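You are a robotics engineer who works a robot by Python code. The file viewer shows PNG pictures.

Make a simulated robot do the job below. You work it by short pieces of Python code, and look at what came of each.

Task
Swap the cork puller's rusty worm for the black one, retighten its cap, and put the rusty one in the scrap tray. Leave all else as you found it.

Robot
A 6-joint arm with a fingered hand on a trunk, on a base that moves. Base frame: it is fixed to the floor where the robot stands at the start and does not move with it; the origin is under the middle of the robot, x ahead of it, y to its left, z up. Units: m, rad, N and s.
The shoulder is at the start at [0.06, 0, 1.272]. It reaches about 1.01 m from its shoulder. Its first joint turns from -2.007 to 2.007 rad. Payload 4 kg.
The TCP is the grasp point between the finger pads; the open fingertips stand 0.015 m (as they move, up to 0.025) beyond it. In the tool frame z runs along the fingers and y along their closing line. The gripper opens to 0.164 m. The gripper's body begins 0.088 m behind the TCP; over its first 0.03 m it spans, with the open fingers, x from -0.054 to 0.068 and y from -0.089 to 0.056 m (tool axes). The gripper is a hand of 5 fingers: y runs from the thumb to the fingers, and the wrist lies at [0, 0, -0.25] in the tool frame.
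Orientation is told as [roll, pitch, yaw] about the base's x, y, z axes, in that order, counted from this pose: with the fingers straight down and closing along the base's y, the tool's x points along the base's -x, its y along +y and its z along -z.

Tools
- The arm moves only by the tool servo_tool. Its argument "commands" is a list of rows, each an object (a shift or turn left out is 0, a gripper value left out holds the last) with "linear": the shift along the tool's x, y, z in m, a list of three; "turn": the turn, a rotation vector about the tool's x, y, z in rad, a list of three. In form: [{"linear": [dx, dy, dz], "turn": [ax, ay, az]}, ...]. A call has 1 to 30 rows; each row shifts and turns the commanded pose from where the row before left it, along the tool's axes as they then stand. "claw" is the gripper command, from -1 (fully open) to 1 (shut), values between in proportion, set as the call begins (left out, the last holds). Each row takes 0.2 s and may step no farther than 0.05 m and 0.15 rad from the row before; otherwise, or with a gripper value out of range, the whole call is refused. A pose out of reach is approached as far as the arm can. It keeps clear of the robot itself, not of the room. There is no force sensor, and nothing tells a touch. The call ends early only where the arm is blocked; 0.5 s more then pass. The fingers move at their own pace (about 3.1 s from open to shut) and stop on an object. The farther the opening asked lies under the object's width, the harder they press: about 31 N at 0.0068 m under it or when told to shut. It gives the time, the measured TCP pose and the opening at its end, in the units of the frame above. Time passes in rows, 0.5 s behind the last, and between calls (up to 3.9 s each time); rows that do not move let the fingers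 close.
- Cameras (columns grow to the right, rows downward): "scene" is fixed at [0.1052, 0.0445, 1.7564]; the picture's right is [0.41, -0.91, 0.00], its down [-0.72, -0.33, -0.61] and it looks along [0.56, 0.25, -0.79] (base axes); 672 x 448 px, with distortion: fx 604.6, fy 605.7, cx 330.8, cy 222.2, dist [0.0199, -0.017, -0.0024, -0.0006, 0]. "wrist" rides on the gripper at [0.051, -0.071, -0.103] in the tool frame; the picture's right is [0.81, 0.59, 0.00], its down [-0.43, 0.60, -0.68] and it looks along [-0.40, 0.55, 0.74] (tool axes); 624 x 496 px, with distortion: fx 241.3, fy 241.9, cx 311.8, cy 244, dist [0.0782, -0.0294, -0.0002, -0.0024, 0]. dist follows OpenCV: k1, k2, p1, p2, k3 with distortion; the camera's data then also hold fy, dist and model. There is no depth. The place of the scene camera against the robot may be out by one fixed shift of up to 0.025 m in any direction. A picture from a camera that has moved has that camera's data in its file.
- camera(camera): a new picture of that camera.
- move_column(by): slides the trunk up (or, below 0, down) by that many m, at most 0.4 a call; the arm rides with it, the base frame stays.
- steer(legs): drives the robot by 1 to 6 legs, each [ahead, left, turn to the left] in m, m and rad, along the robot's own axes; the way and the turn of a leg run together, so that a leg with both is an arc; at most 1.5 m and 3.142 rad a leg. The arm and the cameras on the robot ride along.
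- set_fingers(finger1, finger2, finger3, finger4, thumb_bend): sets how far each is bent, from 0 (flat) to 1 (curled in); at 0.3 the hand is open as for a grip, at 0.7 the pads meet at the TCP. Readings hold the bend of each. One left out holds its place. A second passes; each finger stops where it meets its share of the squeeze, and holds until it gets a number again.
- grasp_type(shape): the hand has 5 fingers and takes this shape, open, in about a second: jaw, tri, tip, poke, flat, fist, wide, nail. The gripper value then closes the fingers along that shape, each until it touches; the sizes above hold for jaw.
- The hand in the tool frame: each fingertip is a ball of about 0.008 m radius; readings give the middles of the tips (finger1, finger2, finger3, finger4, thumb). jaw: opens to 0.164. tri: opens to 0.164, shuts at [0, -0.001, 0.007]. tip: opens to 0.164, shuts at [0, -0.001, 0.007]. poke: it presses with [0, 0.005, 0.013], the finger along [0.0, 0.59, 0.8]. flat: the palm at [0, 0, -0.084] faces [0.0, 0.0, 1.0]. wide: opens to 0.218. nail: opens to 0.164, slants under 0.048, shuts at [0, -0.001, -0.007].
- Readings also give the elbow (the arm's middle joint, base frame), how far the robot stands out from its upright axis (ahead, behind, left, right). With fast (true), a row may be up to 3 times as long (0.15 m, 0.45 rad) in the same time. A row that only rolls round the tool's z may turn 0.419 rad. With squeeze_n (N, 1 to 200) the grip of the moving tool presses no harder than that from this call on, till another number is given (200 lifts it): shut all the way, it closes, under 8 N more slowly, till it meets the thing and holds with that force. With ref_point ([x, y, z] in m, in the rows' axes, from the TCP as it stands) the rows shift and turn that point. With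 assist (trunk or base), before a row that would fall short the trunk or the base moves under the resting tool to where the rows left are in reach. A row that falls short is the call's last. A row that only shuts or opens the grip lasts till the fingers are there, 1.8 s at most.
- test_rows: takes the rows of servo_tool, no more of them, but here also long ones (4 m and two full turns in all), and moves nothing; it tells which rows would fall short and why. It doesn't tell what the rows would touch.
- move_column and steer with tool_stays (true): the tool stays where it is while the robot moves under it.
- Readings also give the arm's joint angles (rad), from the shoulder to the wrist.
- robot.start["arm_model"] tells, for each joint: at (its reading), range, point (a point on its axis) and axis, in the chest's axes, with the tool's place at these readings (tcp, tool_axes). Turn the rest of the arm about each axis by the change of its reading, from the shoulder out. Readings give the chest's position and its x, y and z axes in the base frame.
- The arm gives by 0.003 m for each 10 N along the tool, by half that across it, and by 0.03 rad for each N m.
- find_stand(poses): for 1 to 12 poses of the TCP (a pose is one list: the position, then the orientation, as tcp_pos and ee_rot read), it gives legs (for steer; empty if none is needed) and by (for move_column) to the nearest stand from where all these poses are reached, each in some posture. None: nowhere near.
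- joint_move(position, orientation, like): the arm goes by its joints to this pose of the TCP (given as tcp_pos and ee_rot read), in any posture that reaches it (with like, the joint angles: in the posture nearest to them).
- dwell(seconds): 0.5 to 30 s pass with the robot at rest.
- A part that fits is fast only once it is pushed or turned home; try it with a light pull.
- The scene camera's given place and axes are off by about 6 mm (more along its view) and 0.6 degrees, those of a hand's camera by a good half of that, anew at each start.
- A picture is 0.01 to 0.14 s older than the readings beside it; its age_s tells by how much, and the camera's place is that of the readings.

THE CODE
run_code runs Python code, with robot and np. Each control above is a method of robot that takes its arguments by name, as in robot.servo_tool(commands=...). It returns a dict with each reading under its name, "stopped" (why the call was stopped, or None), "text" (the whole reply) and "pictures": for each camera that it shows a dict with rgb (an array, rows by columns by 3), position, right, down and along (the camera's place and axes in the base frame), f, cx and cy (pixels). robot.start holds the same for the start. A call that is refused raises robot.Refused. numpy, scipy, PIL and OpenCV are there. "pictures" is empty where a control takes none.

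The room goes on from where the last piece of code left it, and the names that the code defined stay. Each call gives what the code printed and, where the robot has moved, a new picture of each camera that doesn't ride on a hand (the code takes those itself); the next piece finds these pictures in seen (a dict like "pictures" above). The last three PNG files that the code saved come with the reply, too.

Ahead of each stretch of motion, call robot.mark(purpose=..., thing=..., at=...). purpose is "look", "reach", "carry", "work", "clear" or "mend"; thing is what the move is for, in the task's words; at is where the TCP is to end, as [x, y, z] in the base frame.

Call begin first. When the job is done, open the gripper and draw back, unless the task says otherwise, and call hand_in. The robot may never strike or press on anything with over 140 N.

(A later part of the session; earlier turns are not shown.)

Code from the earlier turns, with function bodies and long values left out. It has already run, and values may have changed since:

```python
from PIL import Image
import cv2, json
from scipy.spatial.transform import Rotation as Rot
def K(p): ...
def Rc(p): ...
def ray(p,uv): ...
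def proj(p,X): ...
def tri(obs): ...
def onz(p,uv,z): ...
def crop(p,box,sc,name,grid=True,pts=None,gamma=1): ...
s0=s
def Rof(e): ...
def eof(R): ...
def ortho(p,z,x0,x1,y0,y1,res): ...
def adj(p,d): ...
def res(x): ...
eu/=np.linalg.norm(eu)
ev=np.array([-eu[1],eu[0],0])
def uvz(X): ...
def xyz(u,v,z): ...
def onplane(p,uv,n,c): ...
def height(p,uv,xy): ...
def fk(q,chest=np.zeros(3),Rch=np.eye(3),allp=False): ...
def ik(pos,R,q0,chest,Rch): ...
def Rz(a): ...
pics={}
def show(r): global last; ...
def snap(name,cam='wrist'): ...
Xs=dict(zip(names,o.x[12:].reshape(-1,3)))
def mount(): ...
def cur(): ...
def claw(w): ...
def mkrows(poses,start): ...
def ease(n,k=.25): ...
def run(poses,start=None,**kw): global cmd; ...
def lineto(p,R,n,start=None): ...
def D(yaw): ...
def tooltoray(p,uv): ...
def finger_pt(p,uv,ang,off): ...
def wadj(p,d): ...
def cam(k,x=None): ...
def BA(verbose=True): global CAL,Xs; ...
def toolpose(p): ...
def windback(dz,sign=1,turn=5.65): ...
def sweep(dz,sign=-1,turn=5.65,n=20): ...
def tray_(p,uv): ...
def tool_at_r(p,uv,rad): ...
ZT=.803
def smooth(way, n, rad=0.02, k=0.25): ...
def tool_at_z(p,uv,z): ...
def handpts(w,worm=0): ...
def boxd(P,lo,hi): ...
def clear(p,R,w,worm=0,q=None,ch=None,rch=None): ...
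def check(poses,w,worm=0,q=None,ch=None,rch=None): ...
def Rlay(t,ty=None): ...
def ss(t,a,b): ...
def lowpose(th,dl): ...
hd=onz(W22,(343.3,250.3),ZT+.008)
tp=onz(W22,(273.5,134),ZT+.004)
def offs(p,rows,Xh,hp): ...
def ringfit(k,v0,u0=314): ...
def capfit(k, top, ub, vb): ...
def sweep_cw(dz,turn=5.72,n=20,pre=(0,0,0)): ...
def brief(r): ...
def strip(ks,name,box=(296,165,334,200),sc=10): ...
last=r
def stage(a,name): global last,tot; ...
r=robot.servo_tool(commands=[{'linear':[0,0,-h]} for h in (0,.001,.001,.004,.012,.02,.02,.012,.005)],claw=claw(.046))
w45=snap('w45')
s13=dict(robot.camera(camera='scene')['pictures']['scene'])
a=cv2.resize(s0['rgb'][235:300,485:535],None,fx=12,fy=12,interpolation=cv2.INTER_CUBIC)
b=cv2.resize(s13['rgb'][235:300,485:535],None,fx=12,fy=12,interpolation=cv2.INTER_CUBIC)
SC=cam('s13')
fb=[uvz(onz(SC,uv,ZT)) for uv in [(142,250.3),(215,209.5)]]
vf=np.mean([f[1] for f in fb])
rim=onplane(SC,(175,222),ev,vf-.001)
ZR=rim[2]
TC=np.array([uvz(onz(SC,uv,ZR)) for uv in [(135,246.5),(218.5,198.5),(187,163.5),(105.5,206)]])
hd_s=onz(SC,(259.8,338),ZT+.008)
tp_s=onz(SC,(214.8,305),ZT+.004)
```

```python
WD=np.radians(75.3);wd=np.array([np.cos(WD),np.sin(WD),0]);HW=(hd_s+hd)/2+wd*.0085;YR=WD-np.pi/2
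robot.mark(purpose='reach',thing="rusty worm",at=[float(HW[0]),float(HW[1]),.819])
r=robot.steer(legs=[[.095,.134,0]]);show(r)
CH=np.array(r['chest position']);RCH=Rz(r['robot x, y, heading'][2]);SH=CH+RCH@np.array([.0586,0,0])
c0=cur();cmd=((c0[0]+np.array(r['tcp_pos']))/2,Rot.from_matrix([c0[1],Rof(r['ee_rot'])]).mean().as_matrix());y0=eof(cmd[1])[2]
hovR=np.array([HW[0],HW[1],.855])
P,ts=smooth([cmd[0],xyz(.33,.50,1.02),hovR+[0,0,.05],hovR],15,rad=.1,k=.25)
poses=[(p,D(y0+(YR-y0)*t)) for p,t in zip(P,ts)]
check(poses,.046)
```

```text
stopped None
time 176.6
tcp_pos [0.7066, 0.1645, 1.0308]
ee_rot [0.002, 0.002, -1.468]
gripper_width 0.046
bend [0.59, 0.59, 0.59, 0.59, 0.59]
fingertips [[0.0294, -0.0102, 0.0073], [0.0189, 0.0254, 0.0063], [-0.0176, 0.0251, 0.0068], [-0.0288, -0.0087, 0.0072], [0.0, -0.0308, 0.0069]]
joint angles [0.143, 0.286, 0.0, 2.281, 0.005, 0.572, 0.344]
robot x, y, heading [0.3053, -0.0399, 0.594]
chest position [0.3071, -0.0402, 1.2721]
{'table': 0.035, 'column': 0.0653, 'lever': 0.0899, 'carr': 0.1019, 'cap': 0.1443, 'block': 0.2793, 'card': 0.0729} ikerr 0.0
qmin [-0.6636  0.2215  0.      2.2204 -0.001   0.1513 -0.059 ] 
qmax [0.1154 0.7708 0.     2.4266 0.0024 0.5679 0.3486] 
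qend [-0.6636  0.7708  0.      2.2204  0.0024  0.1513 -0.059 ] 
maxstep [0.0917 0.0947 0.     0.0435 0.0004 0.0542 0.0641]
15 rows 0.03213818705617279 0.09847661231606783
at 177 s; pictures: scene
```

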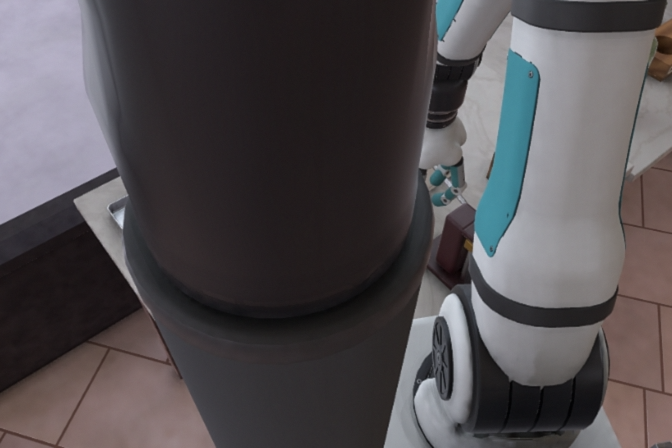

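```python
print(robot.test_rows(commands=mkrows(poses,cmd))['text'])
r=run(poses,claw=claw(.046))
w46=snap('w46');print(toolpose(w46)[0]);crop(w46,(220,110,420,290),6,'a.png',gamma=.8,pts=proj(cam('w46'),np.array([hd_s,hd,tp_s,tp])))
```

```text
every row is in reach
fingertips at the last pose, as now bent (base frame): [[0.439, 0.345, 0.848], [0.459, 0.376, 0.849], [0.495, 0.366, 0.848], [0.497, 0.331, 0.848], [0.463, 0.317, 0.849]]
stopped None
time 179.9
tcp_pos [0.4705, 0.3471, 0.856]
ee_rot [0.003, 0.004, -0.259]
gripper_width 0.046
bend [0.59, 0.59, 0.59, 0.59, 0.59]
fingertips [[0.0294, -0.0102, 0.0073], [0.0189, 0.0254, 0.0063], [-0.0176, 0.0251, 0.0068], [-0.0288, -0.0087, 0.0072], [0.0, -0.0308, 0.0069]]
joint angles [-0.656, 0.761, 0.0, 2.231, 0.03, 0.145, -0.091]
robot x, y, heading [0.3053, -0.0398, 0.594]
chest position [0.305, -0.038, 1.2719]
[0.4701 0.3478 0.8552]
at 180 s; pictures: scene, a.png
```

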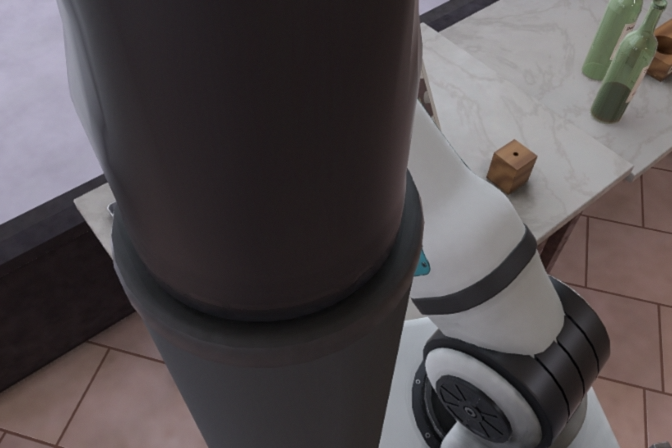

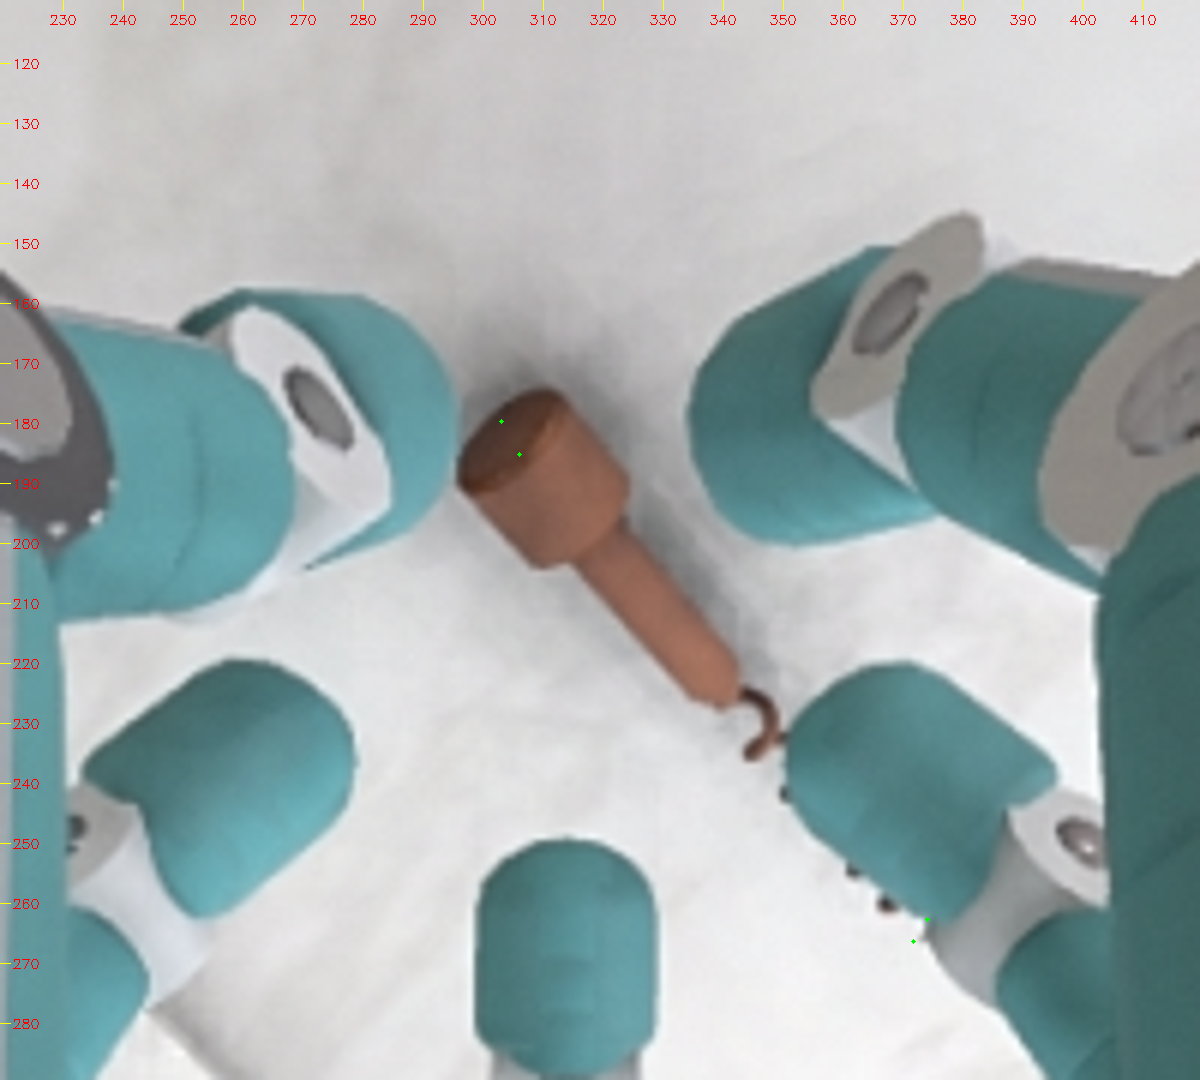

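```python
zt_=(toolpose(w46)[0][2]+w46['tcp'][2])/2
e0=tool_at_z(w46,(304.6,182.8),zt_-.811);e1=tool_at_z(w46,(338.5,224),zt_-.8093);print(e0,e1)
dv=e1-e0;dv[2]=0;dv/=np.linalg.norm(dv);c=e0+dv*.0085;print(c,np.degrees(np.arctan2(dv[0],dv[1])))
dw=cmd[1]@dv;YR2=np.arctan2(dw[1],dw[0])-np.pi/2
GR=cmd[0]+cmd[1]@np.array([c[0],c[1],zt_-.8178]);print(GR,YR2)
r=run(lineto(GR,D(YR2),7),claw=claw(.04))
w47=snap('w47');crop(w47,(240,150,400,300),6,'b.png',gamma=.8)
r=robot.servo_tool(commands=[{'linear':[0,0,0]}],claw=1,squeeze_n=12);show(r)
w48=snap('w48');crop(w48,(240,150,400,300),6,'a.png',gamma=.8)
```

```text
[-0.0013 -0.0089  0.0446] [-0.0014  0.0353  0.0463]
[-0.0013 -0.0004  0.0446] -0.08571324159862931
[0.472  0.3463 0.8172] -0.25805937832161985
stopped None
time 181.7
tcp_pos [0.4735, 0.3459, 0.8171]
ee_rot [0.003, 0.004, -0.259]
gripper_width 0.0397
bend [0.6, 0.61, 0.6, 0.6, 0.6]
fingertips [[0.0264, -0.0088, 0.0074], [0.0155, 0.0225, 0.0062], [-0.0171, 0.0229, 0.007], [-0.0267, -0.0085, 0.0072], [0.0002, -0.0283, 0.0073]]
joint angles [-0.653, 0.876, 0.0, 2.178, 0.051, 0.082, -0.113]
robot x, y, heading [0.3053, -0.0398, 0.594]
chest position [0.3049, -0.038, 1.2719]
stopped None
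time 183.6
tcp_pos [0.4736, 0.3459, 0.8172]
ee_rot [0.003, 0.004, -0.259]
gripper_width 0.0141
bend [0.67, 0.67, 0.67, 0.68, 0.67]
fingertips [[0.0128, -0.0044, 0.0063], [0.01, 0.0129, 0.0067], [-0.0092, 0.0122, 0.0057], [-0.0129, -0.0026, 0.0054], [-0.0002, -0.0129, 0.006]]
joint angles [-0.653, 0.876, 0.0, 2.18, 0.051, 0.082, -0.113]
robot x, y, heading [0.3053, -0.0398, 0.594]
chest position [0.3049, -0.038, 1.2719]
at 184 s; pictures: scene, b.png, a.png
```

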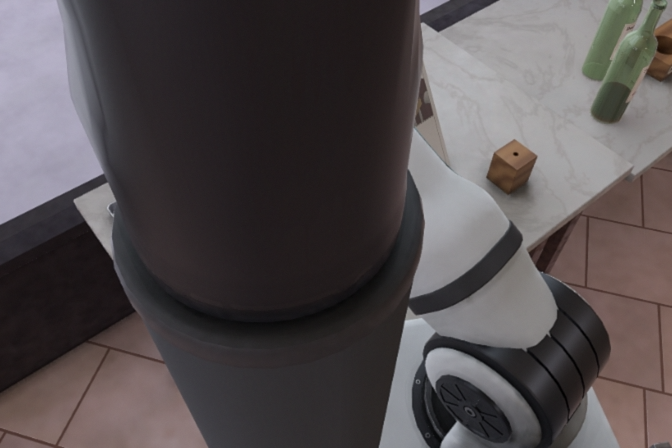

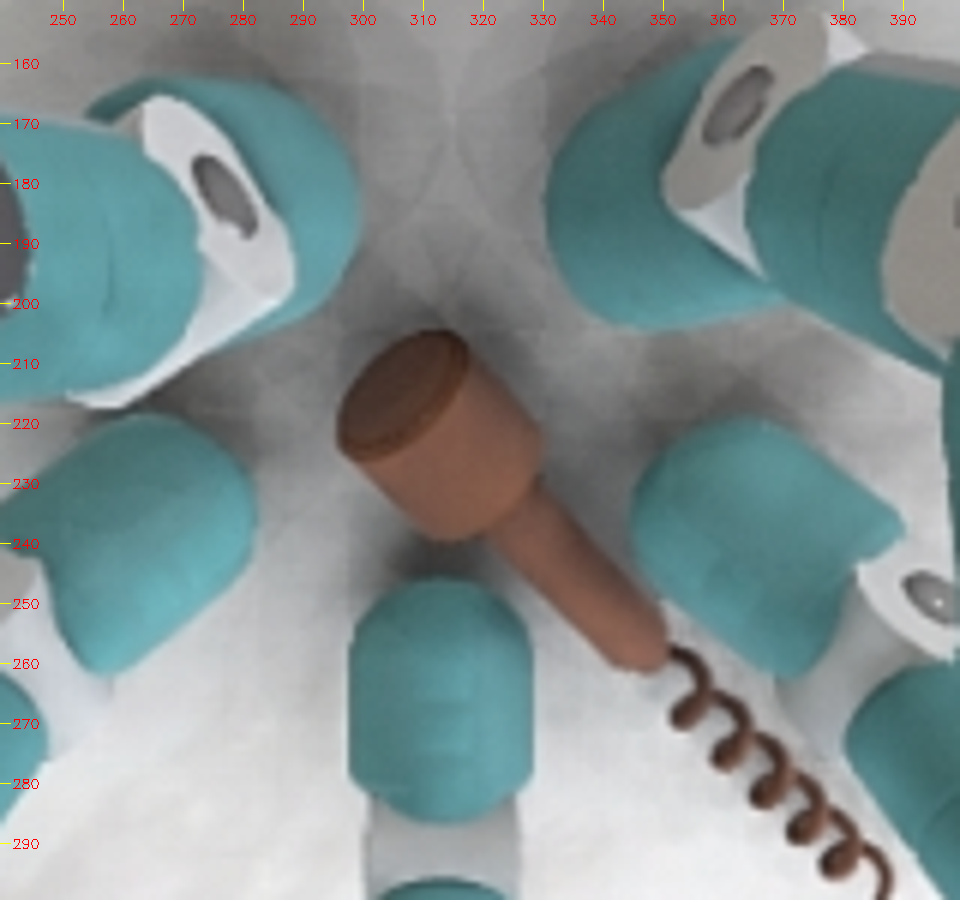

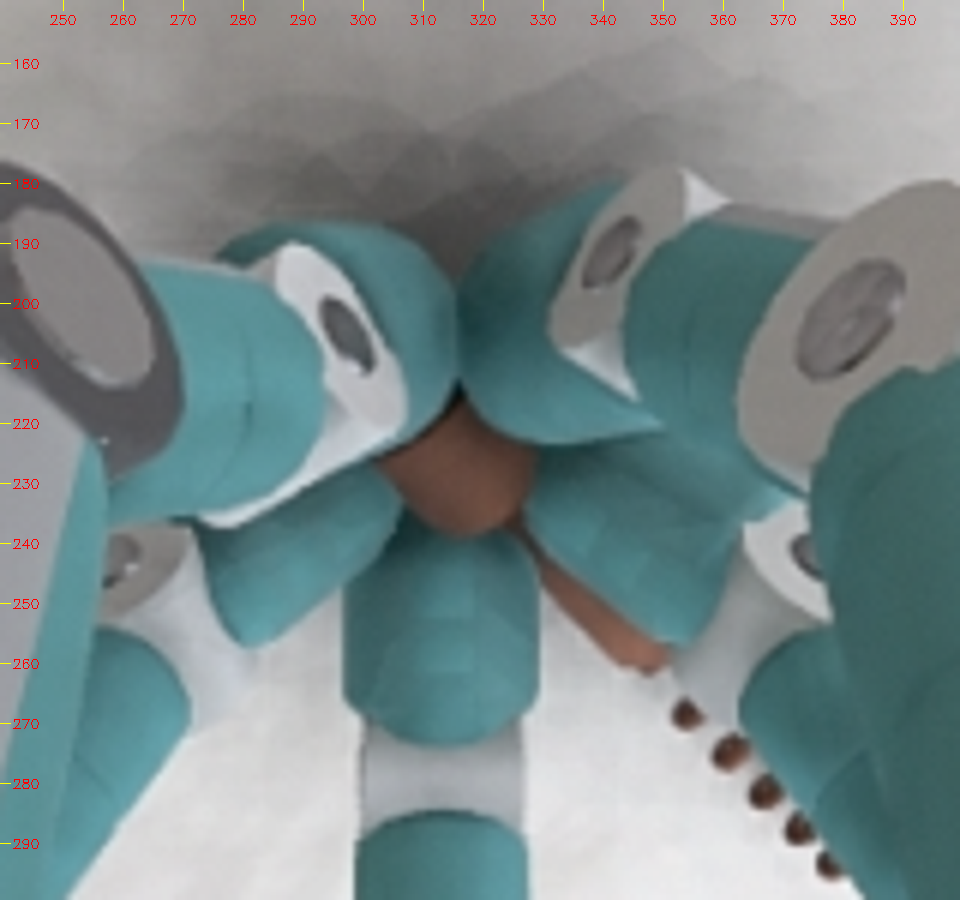

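```python
DROP=xyz(.238,.859,.8205);YT=np.arctan2(eu[1],eu[0])-np.pi/2
robot.mark(purpose='carry',thing="rusty worm",at=DROP.tolist())
r=run([(GR+[0,0,h],D(YR2)) for h in(.003,.009,.017,.025)])
w49=snap('w49');crop(w49,(240,150,420,330),5,'a.png',gamma=.8)
hovT=DROP+[0,0,.05]
P,ts=smooth([cmd[0],xyz(.25,.56,.885),xyz(.238,.84,.885),hovT],20,rad=.05,k=.25)
poses=[(p,D(YR2+(YT-YR2)*ss(t,.0,1.0)**1.2)) for p,t in zip(P,ts)]
check(poses,.014)
tipu=np.array([uvz(p+R@np.array([0,.1,.008])) for p,R in poses]);print(tipu[::2])
print(robot.test_rows(commands=mkrows(poses,cmd))['text'])
```

```text
stopped None
time 184.8
tcp_pos [0.4712, 0.3466, 0.8427]
ee_rot [0.003, 0.004, -0.259]
gripper_width 0.0141
bend [0.67, 0.67, 0.67, 0.68, 0.67]
fingertips [[0.0128, -0.0044, 0.0063], [0.01, 0.0129, 0.0067], [-0.0092, 0.0122, 0.0057], [-0.0125, -0.0043, 0.0054], [-0.0002, -0.0129, 0.006]]
joint angles [-0.653, 0.801, 0.0, 2.215, 0.035, 0.12, -0.098]
robot x, y, heading [0.3053, -0.0398, 0.594]
chest position [0.3048, -0.0382, 1.2719]
{'table': 0.0264, 'column': 0.2774, 'lever': 0.3351, 'carr': 0.3035, 'cap': 0.1487, 'block': 0.5061, 'card': 0.0549} ikerr 0.0
qmin [-0.6601  0.7389  0.      0.8621  0.0003  0.1431 -0.0609] 
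qmax [-0.6055  1.3236  0.      2.2006  0.0025  0.9569  1.6849] 
qend [-0.6055  1.3236  0.      0.8621  0.0003  0.9569  1.6849] 
maxstep [0.0052 0.0562 0.     0.1141 0.0004 0.0579 0.1706]
20 rows 0.021492765172555484 0.17396775860456049
[[0.2328 0.6273 0.8384]
 [0.2317 0.6422 0.8569]
 [0.238  0.6785 0.8744]
 [0.2567 0.7215 0.877 ]
 [0.2833 0.7574 0.877 ]
 [0.3103 0.7824 0.877 ]
 [0.3296 0.7987 0.877 ]
 [0.3377 0.8148 0.877 ]
 [0.3383 0.8375 0.8747]
 [0.338  0.8549 0.8658]]
every row is in reach
fingertips at the last pose, as now bent (base frame): [[0.614, 0.662, 0.865], [0.627, 0.652, 0.865], [0.618, 0.635, 0.865], [0.602, 0.639, 0.865], [0.6, 0.654, 0.865]]
at 185 s; pictures: scene, a.png
```

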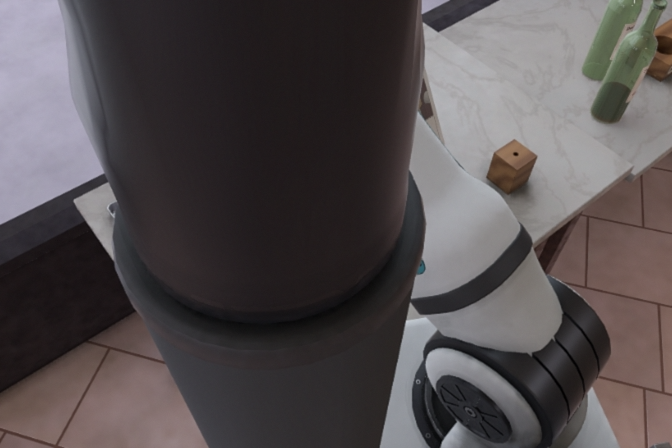

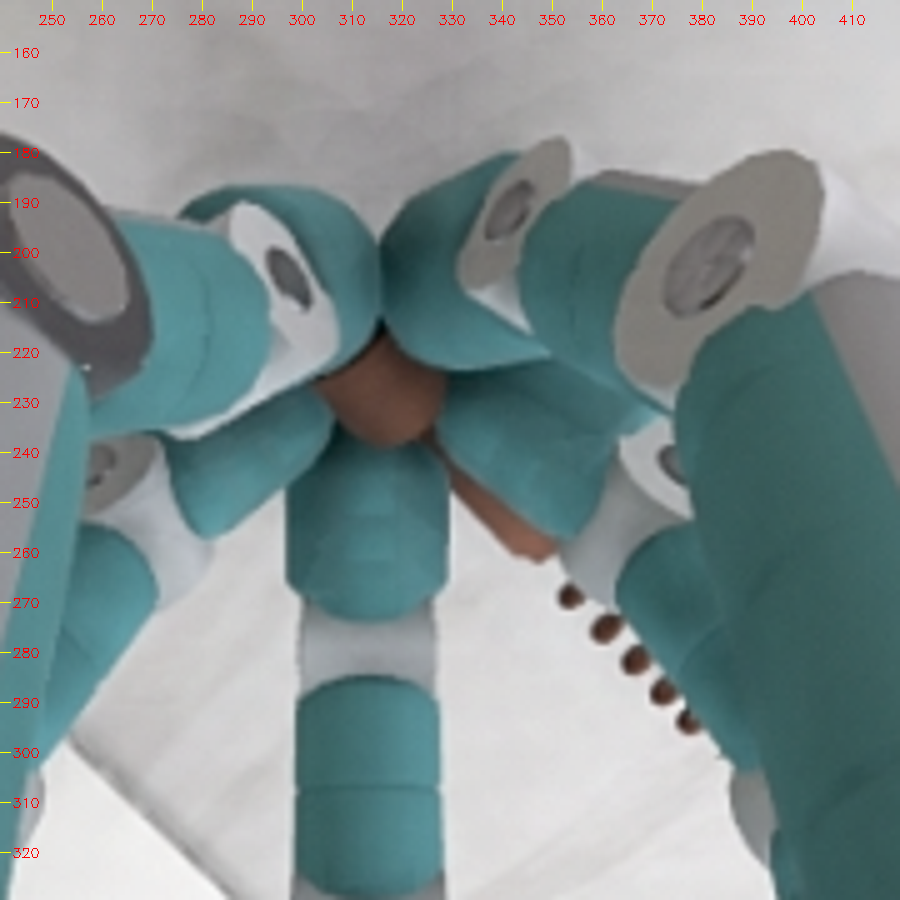

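```python
P,ts=smooth([cmd[0],xyz(.25,.56,.885),xyz(.238,.84,.885),hovT],22,rad=.05,k=.2)
poses=[(p,D(YR2+(YT-YR2)*(.5*t+.5*ss(t,0,1)))) for p,t in zip(P,ts)]
check(poses,.014);print(max(uvz(p+R@np.array([0,.1,.008]))[0] for p,R in poses))
r=run(poses)
w50=snap('w50');print(toolpose(w50)[0])
TCw=np.array([xyz(*c_) for c_ in TC]);ln=np.vstack([np.linspace(TCw[i],TCw[(i+1)%4],12) for i in range(4)])
crop(w50,(130,60,530,400),3,'a.png',pts=proj(cam('w50'),ln))
```

```text
{'table': 0.0261, 'column': 0.2772, 'lever': 0.3351, 'carr': 0.3031, 'cap': 0.1482, 'block': 0.5061, 'card': 0.0536} ikerr 0.0
qmin [-0.6601  0.7398  0.      0.8621  0.0003  0.142  -0.0481] 
qmax [-0.6055  1.3236  0.      2.2009  0.0025  0.9569  1.6849] 
qend [-0.6055  1.3236  0.      0.8621  0.0003  0.9569  1.6849] 
maxstep [0.0046 0.0552 0.     0.1068 0.0004 0.0516 0.1158]
22 rows 0.018712812920506795 0.11906695247707637
0.33800000000000013
stopped None
time 189.8
tcp_pos [0.6109, 0.6488, 0.8706]
ee_rot [-0.003, 0.002, -2.054]
gripper_width 0.0141
bend [0.67, 0.67, 0.67, 0.68, 0.66]
fingertips [[0.0128, -0.0044, 0.0063], [0.0089, 0.012, 0.0064], [-0.0089, 0.0109, 0.006], [-0.0122, -0.0048, 0.0056], [-0.0002, -0.0129, 0.006]]
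joint angles [-0.602, 1.304, 0.0, 0.892, 0.003, 0.941, 1.681]
robot x, y, heading [0.3053, -0.0398, 0.594]
chest position [0.3052, -0.0374, 1.2721]
[0.6105 0.65   0.8704]
at 190 s; pictures: scene, a.png
```

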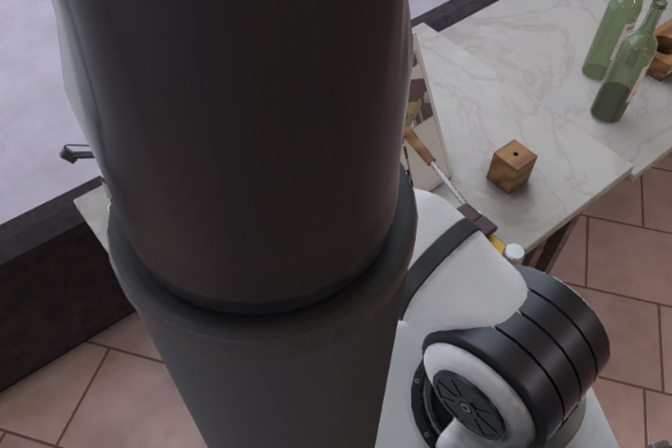

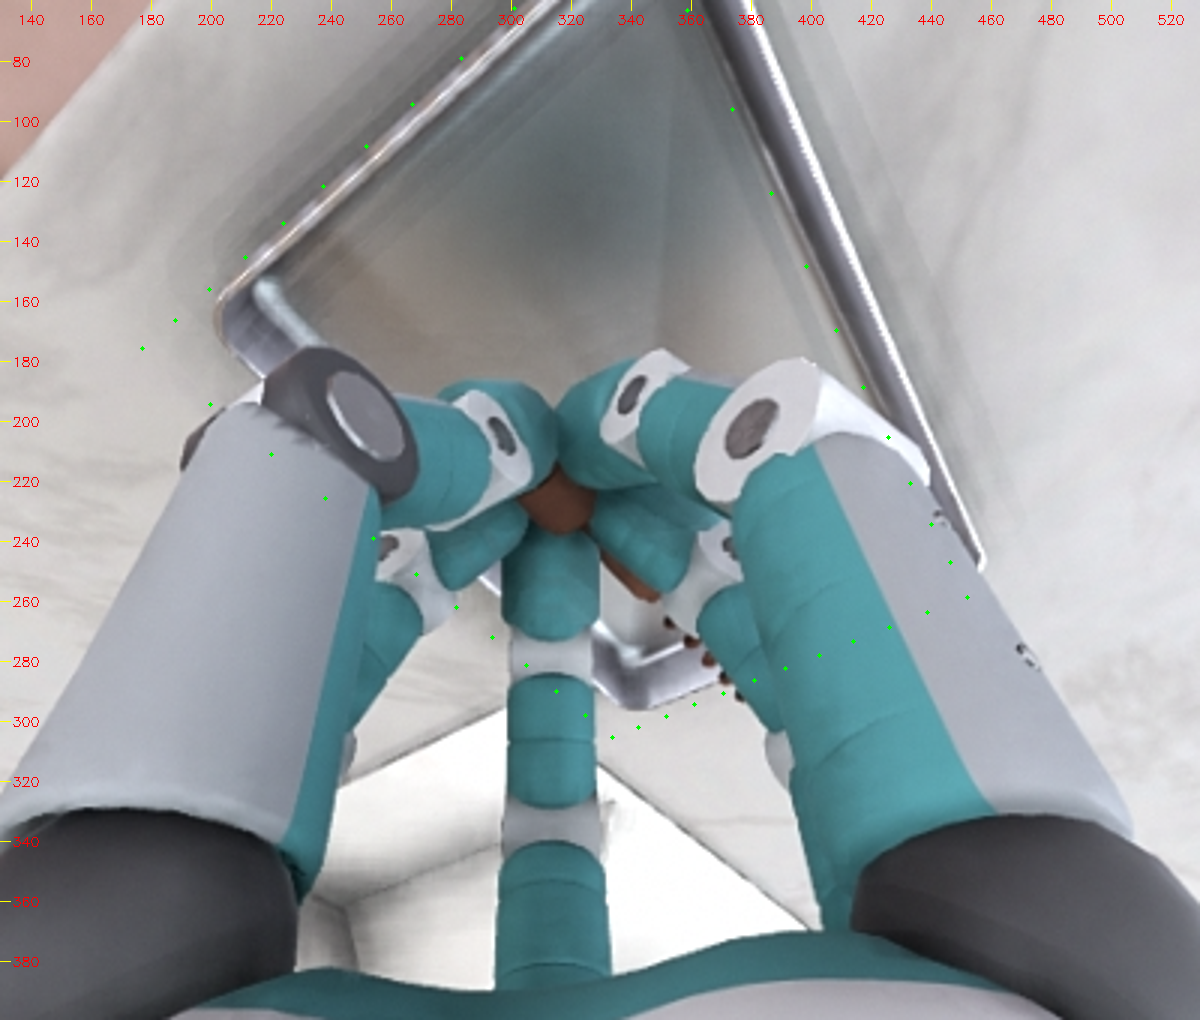

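```python
W=cam('w50')
wp=dict(left=[(240,130),(300,71)],back=[(385,70),(410,130),(457,245)],front=[(208,180),(330,289)],right=[(352,294),(365,288)])
sp=dict(left=[(112,215),(128,237)],back=[(130,193.5),(170,172.5)],front=[(150,238),(200,209.5)],right=[(195,172.5),(210,189)])
for z in(.820,.823,.826,.830):
    print(z,{k:(np.round([uvz(onz(W,uv,z))[0 if k in('left','right') else 1] for uv in wp[k]],4).tolist(),np.round([uvz(onz(SC,uv,z))[0 if k in('left','right') else 1] for uv in sp[k]],4).tolist()) for k in wp})
print(uvz((toolpose(w50)[0]+w50['tcp'])/2))
```

```text
0.82 {'left': ([0.1807, 0.179], [0.177, 0.1774]), 'back': ([0.9273, 0.9278, 0.9269], [0.9264, 0.9274]), 'front': ([0.8037, 0.8063], [0.8061, 0.8079]), 'right': ([0.3621, 0.3609], [0.3569, 0.3581])}
0.823 {'left': ([0.1804, 0.1788], [0.1767, 0.177]), 'back': ([0.927, 0.9274, 0.9265], [0.9236, 0.9246]), 'front': ([0.8057, 0.8083], [0.8037, 0.8056]), 'right': ([0.3583, 0.3571], [0.356, 0.3571])}
0.826 {'left': ([0.1801, 0.1785], [0.1763, 0.1766]), 'back': ([0.9266, 0.927, 0.9262], [0.9208, 0.9219]), 'front': ([0.8077, 0.8102], [0.8013, 0.8032]), 'right': ([0.3545, 0.3533], [0.355, 0.3561])}
0.83 {'left': ([0.1798, 0.1782], [0.1758, 0.1761]), 'back': ([0.9261, 0.9265, 0.9257], [0.9171, 0.9182]), 'front': ([0.8104, 0.8129], [0.7981, 0.8]), 'right': ([0.3494, 0.3482], [0.3537, 0.3548])}
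[0.2371 0.8593 0.8705]
at 190 s; pictures: none, as the robot has not moved
```

```python
DROP=xyz(.241,.866,.8195)
robot.mark(purpose='carry',thing="rusty worm",at=DROP.tolist())
P,ts=smooth([cmd[0],DROP+[0,0,.03],DROP],9,rad=.015,k=.35)
r=run([(p,D(YT)) for p in P])
w51=snap('w51');crop(w51,(130,60,530,400),3,'b.png')
robot.mark(purpose='clear',thing="rusty worm",at=(DROP+[0,0,.06]).tolist())
r=run([(DROP+[0,0,h],D(YT)) for h in(0,0,.001,.004,.012,.025,.04,.052,.06)],claw=claw(.03))
w52=snap('w52');crop(w52,(130,60,530,400),3,'a.png')
```

```text
stopped None
time 191.8
tcp_pos [0.6173, 0.655, 0.8218]
ee_rot [-0.001, 0.004, -2.054]
gripper_width 0.014
bend [0.67, 0.67, 0.67, 0.68, 0.66]
fingertips [[0.0128, -0.0044, 0.0063], [0.0089, 0.012, 0.0064], [-0.0089, 0.0109, 0.006], [-0.012, -0.0054, 0.0063], [-0.0002, -0.0129, 0.006]]
joint angles [-0.597, 1.459, 0.0, 0.721, 0.002, 0.955, 1.677]
robot x, y, heading [0.3053, -0.0398, 0.594]
chest position [0.3051, -0.0377, 1.2721]
stopped None
time 195.7
tcp_pos [0.6158, 0.6533, 0.8808]
ee_rot [-0.003, 0.004, -2.054]
gripper_width 0.0294
bend [0.63, 0.63, 0.63, 0.63, 0.63]
fingertips [[0.0225, -0.0072, 0.0064], [0.0136, 0.0189, 0.0074], [-0.013, 0.019, 0.0062], [-0.0218, -0.0069, 0.0065], [0.0005, -0.0229, 0.007]]
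joint angles [-0.597, 1.304, 0.0, 0.862, 0.003, 0.97, 1.676]
robot x, y, heading [0.3053, -0.0398, 0.594]
chest position [0.3052, -0.0374, 1.2721]
at 196 s; pictures: scene, b.png, a.png
```

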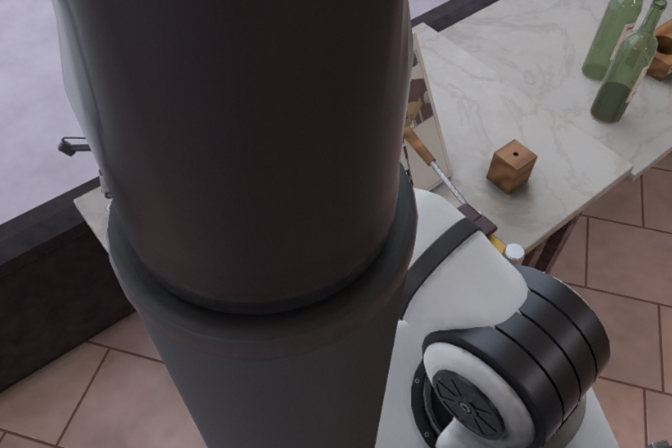

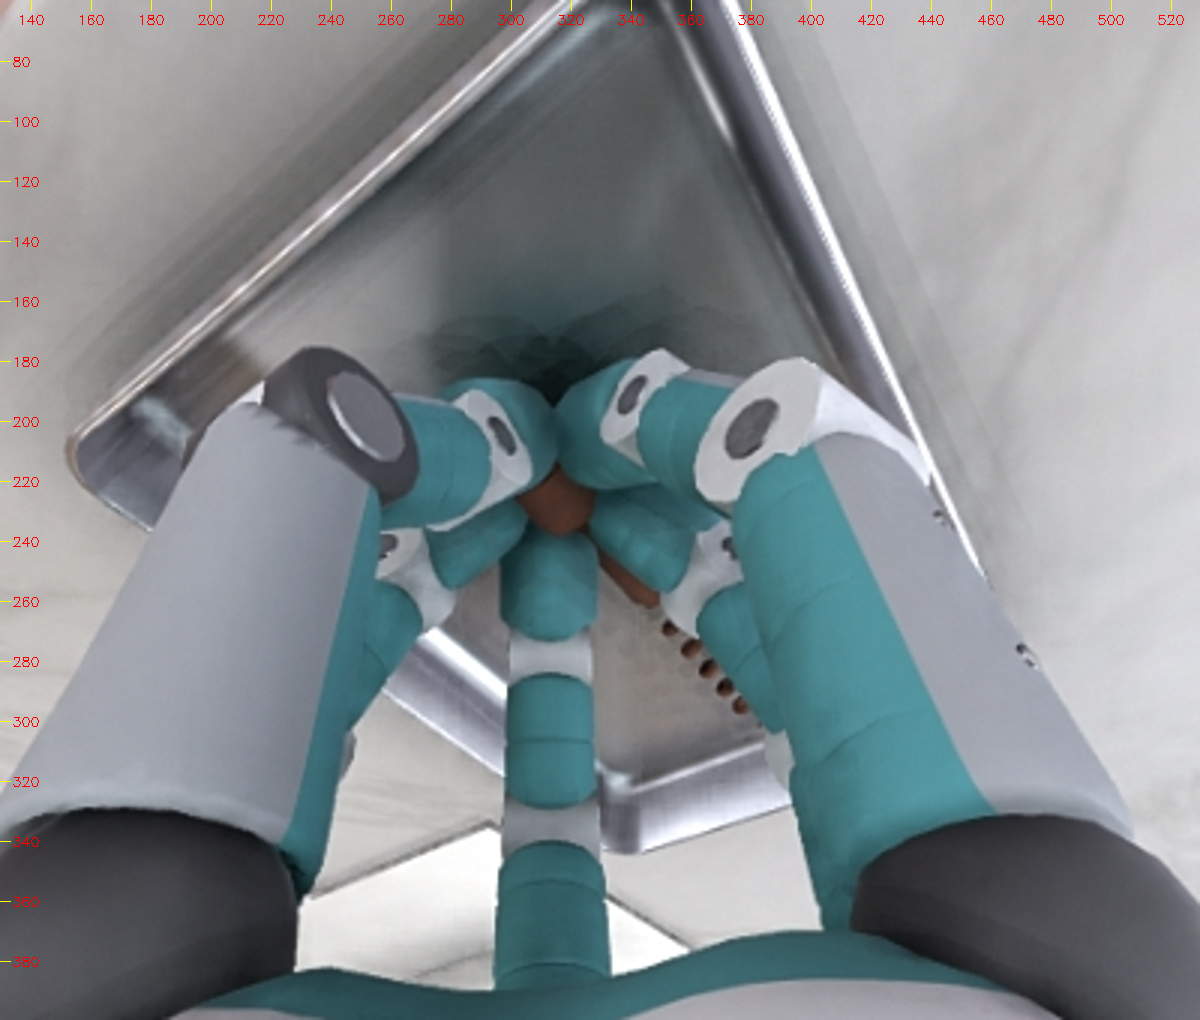

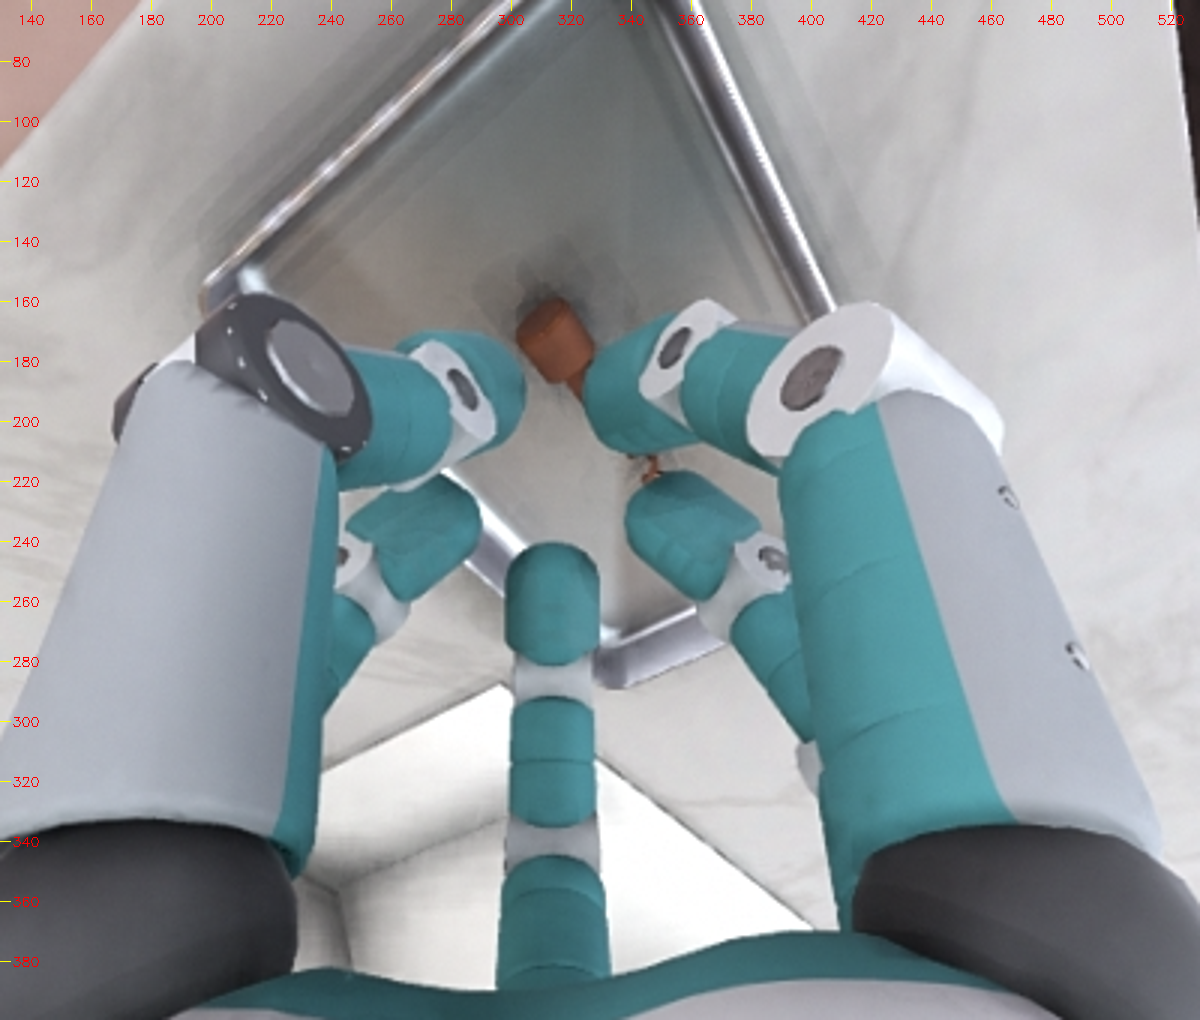

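```python
END=xyz(.215,.62,1.10)
P,ts=smooth([cmd[0],xyz(.215,.84,1.0),END],15,rad=.08,k=.25)
poses=[(p,D(YT)) for p in P]
check(poses[3:],.164);check(poses[:4],.08)
robot.mark(purpose='clear',thing="scrap tray",at=END.tolist())
r=run(poses[:7],claw=-1)
w53=snap('w53');crop(w53,(0,0,624,496),2,'b.png')
r=run(poses[7:],claw=-1)
w54=snap('w54');crop(w54,(0,0,624,496),2,'a.png')
```

```text
{'table': 0.1329, 'column': 0.3337, 'lever': 0.3567, 'carr': 0.3677, 'cap': 0.3133, 'block': 0.5608, 'card': 0.0436} ikerr 0.0
qmin [-0.7116  0.3222  0.      1.016   0.0004  0.8271  1.7047] 
qmax [-0.6252  1.1278  0.      1.9933  0.0005  0.9988  1.7909] 
qend [-0.7116  0.3222  0.      1.9933  0.0005  0.8271  1.7909] 
maxstep [0.0098 0.0907 0.     0.118  0.     0.031  0.0098]
12 rows 0.07695451155266671 0.0
{'table': 0.0674, 'column': 0.4172, 'lever': 0.3847, 'carr': 0.448, 'cap': 0.4011, 'block': 0.5906, 'card': 0.1035} ikerr 0.0
qmin [-0.6252  1.1278  0.      0.8483  0.0003  0.9869  1.6822] 
qmax [-0.6028  1.3067  0.      1.016   0.0004  0.9988  1.7047] 
qend [-0.6252  1.1278  0.      1.016   0.0004  0.9988  1.7047] 
maxstep [0.0096 0.0728 0.     0.0648 0.     0.008  0.0096]
4 rows 0.029026702408188856 0.0
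stopped None
time 197.5
tcp_pos [0.561, 0.6018, 1.018]
ee_rot [-0.001, 0.004, -2.055]
gripper_width 0.1276
bend [0.38, 0.37, 0.38, 0.37, 0.39]
fingertips [[0.0709, -0.0226, 0.0071], [0.0441, 0.0607, 0.0074], [-0.0428, 0.0594, 0.0073], [-0.0716, -0.0228, 0.0065], [0.0, -0.0748, 0.0075]]
joint angles [-0.646, 0.843, 0.0, 1.356, 0.002, 0.932, 1.724]
robot x, y, heading [0.3053, -0.0399, 0.594]
chest position [0.3055, -0.0384, 1.271]
stopped None
time 200.1
tcp_pos [0.4795, 0.4479, 1.1009]
ee_rot [-0.001, 0.003, -2.055]
gripper_width 0.1634
bend [0.3, 0.3, 0.3, 0.29, 0.3]
fingertips [[0.0856, -0.0286, 0.0071], [0.0528, 0.0721, 0.0066], [-0.0533, 0.0735, 0.0073], [-0.0854, -0.0285, 0.0076], [-0.0004, -0.0902, 0.006]]
joint angles [-0.705, 0.309, 0.0, 2.002, 0.002, 0.826, 1.784]
robot x, y, heading [0.3053, -0.0398, 0.594]
chest position [0.3052, -0.0387, 1.2723]
at 200 s; pictures: scene, b.png, a.png
```

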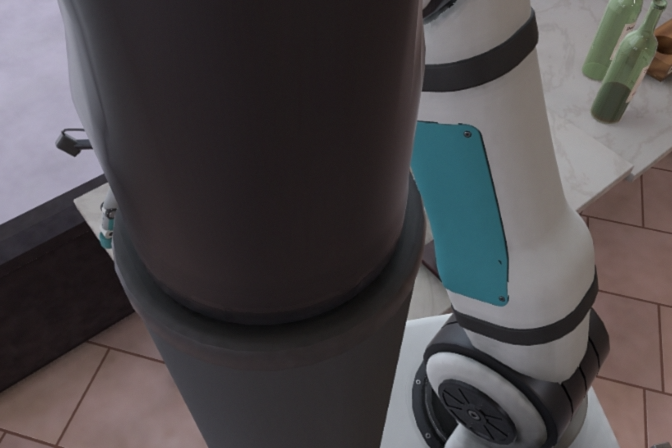

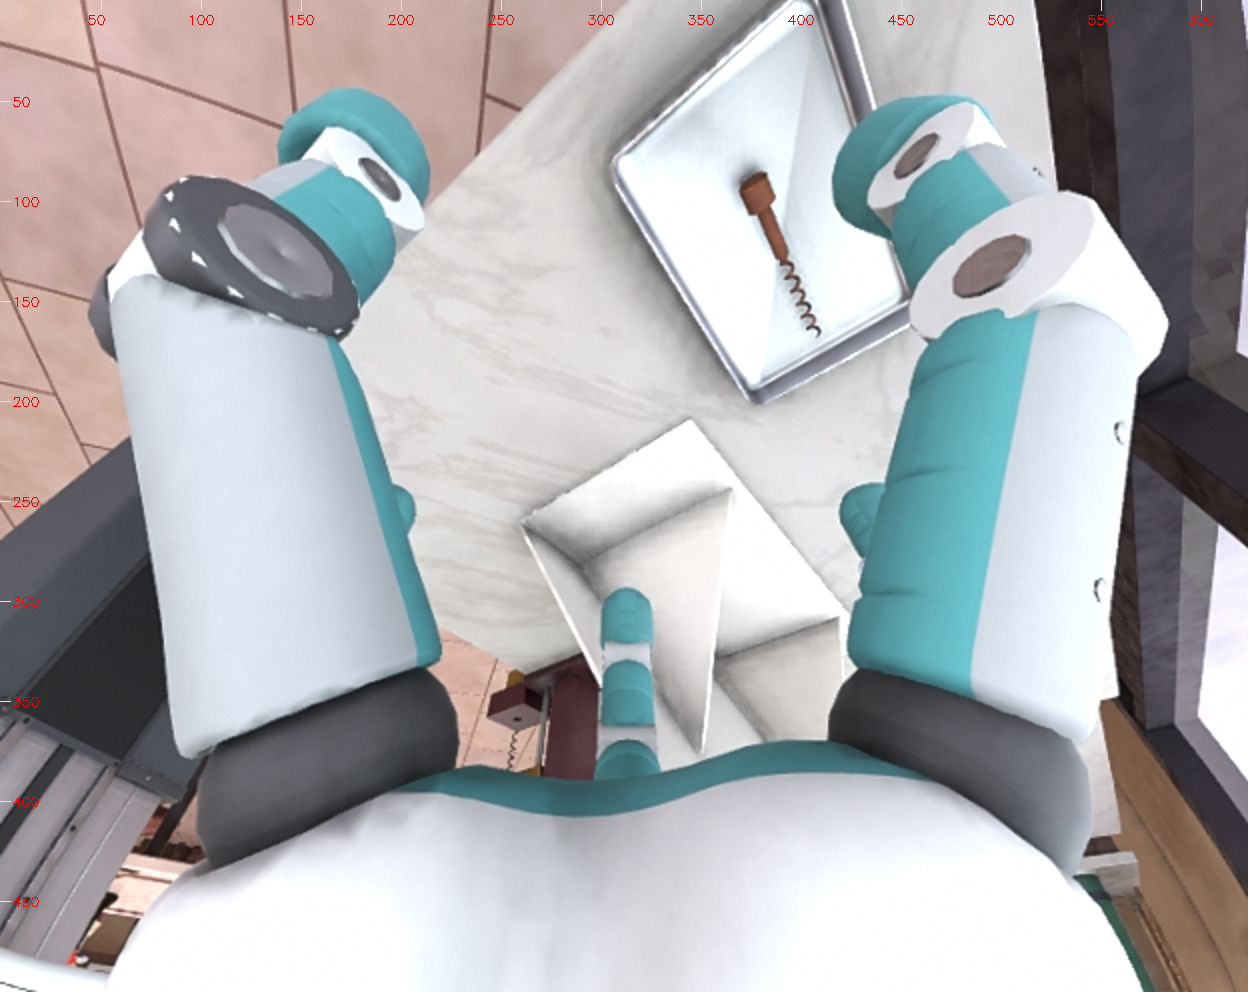

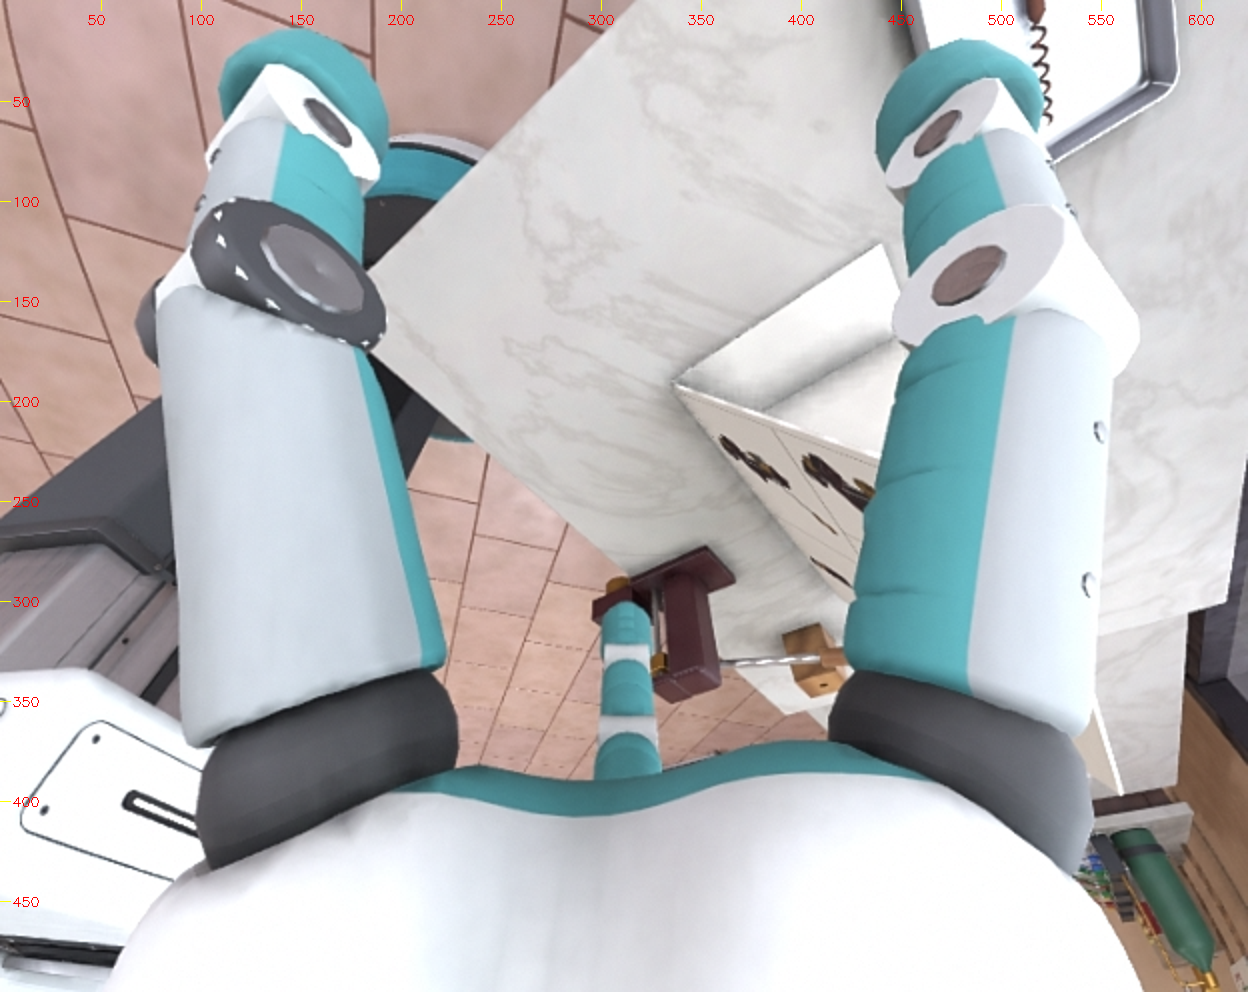

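Request:
hand_in()

```text
Handed in.
```

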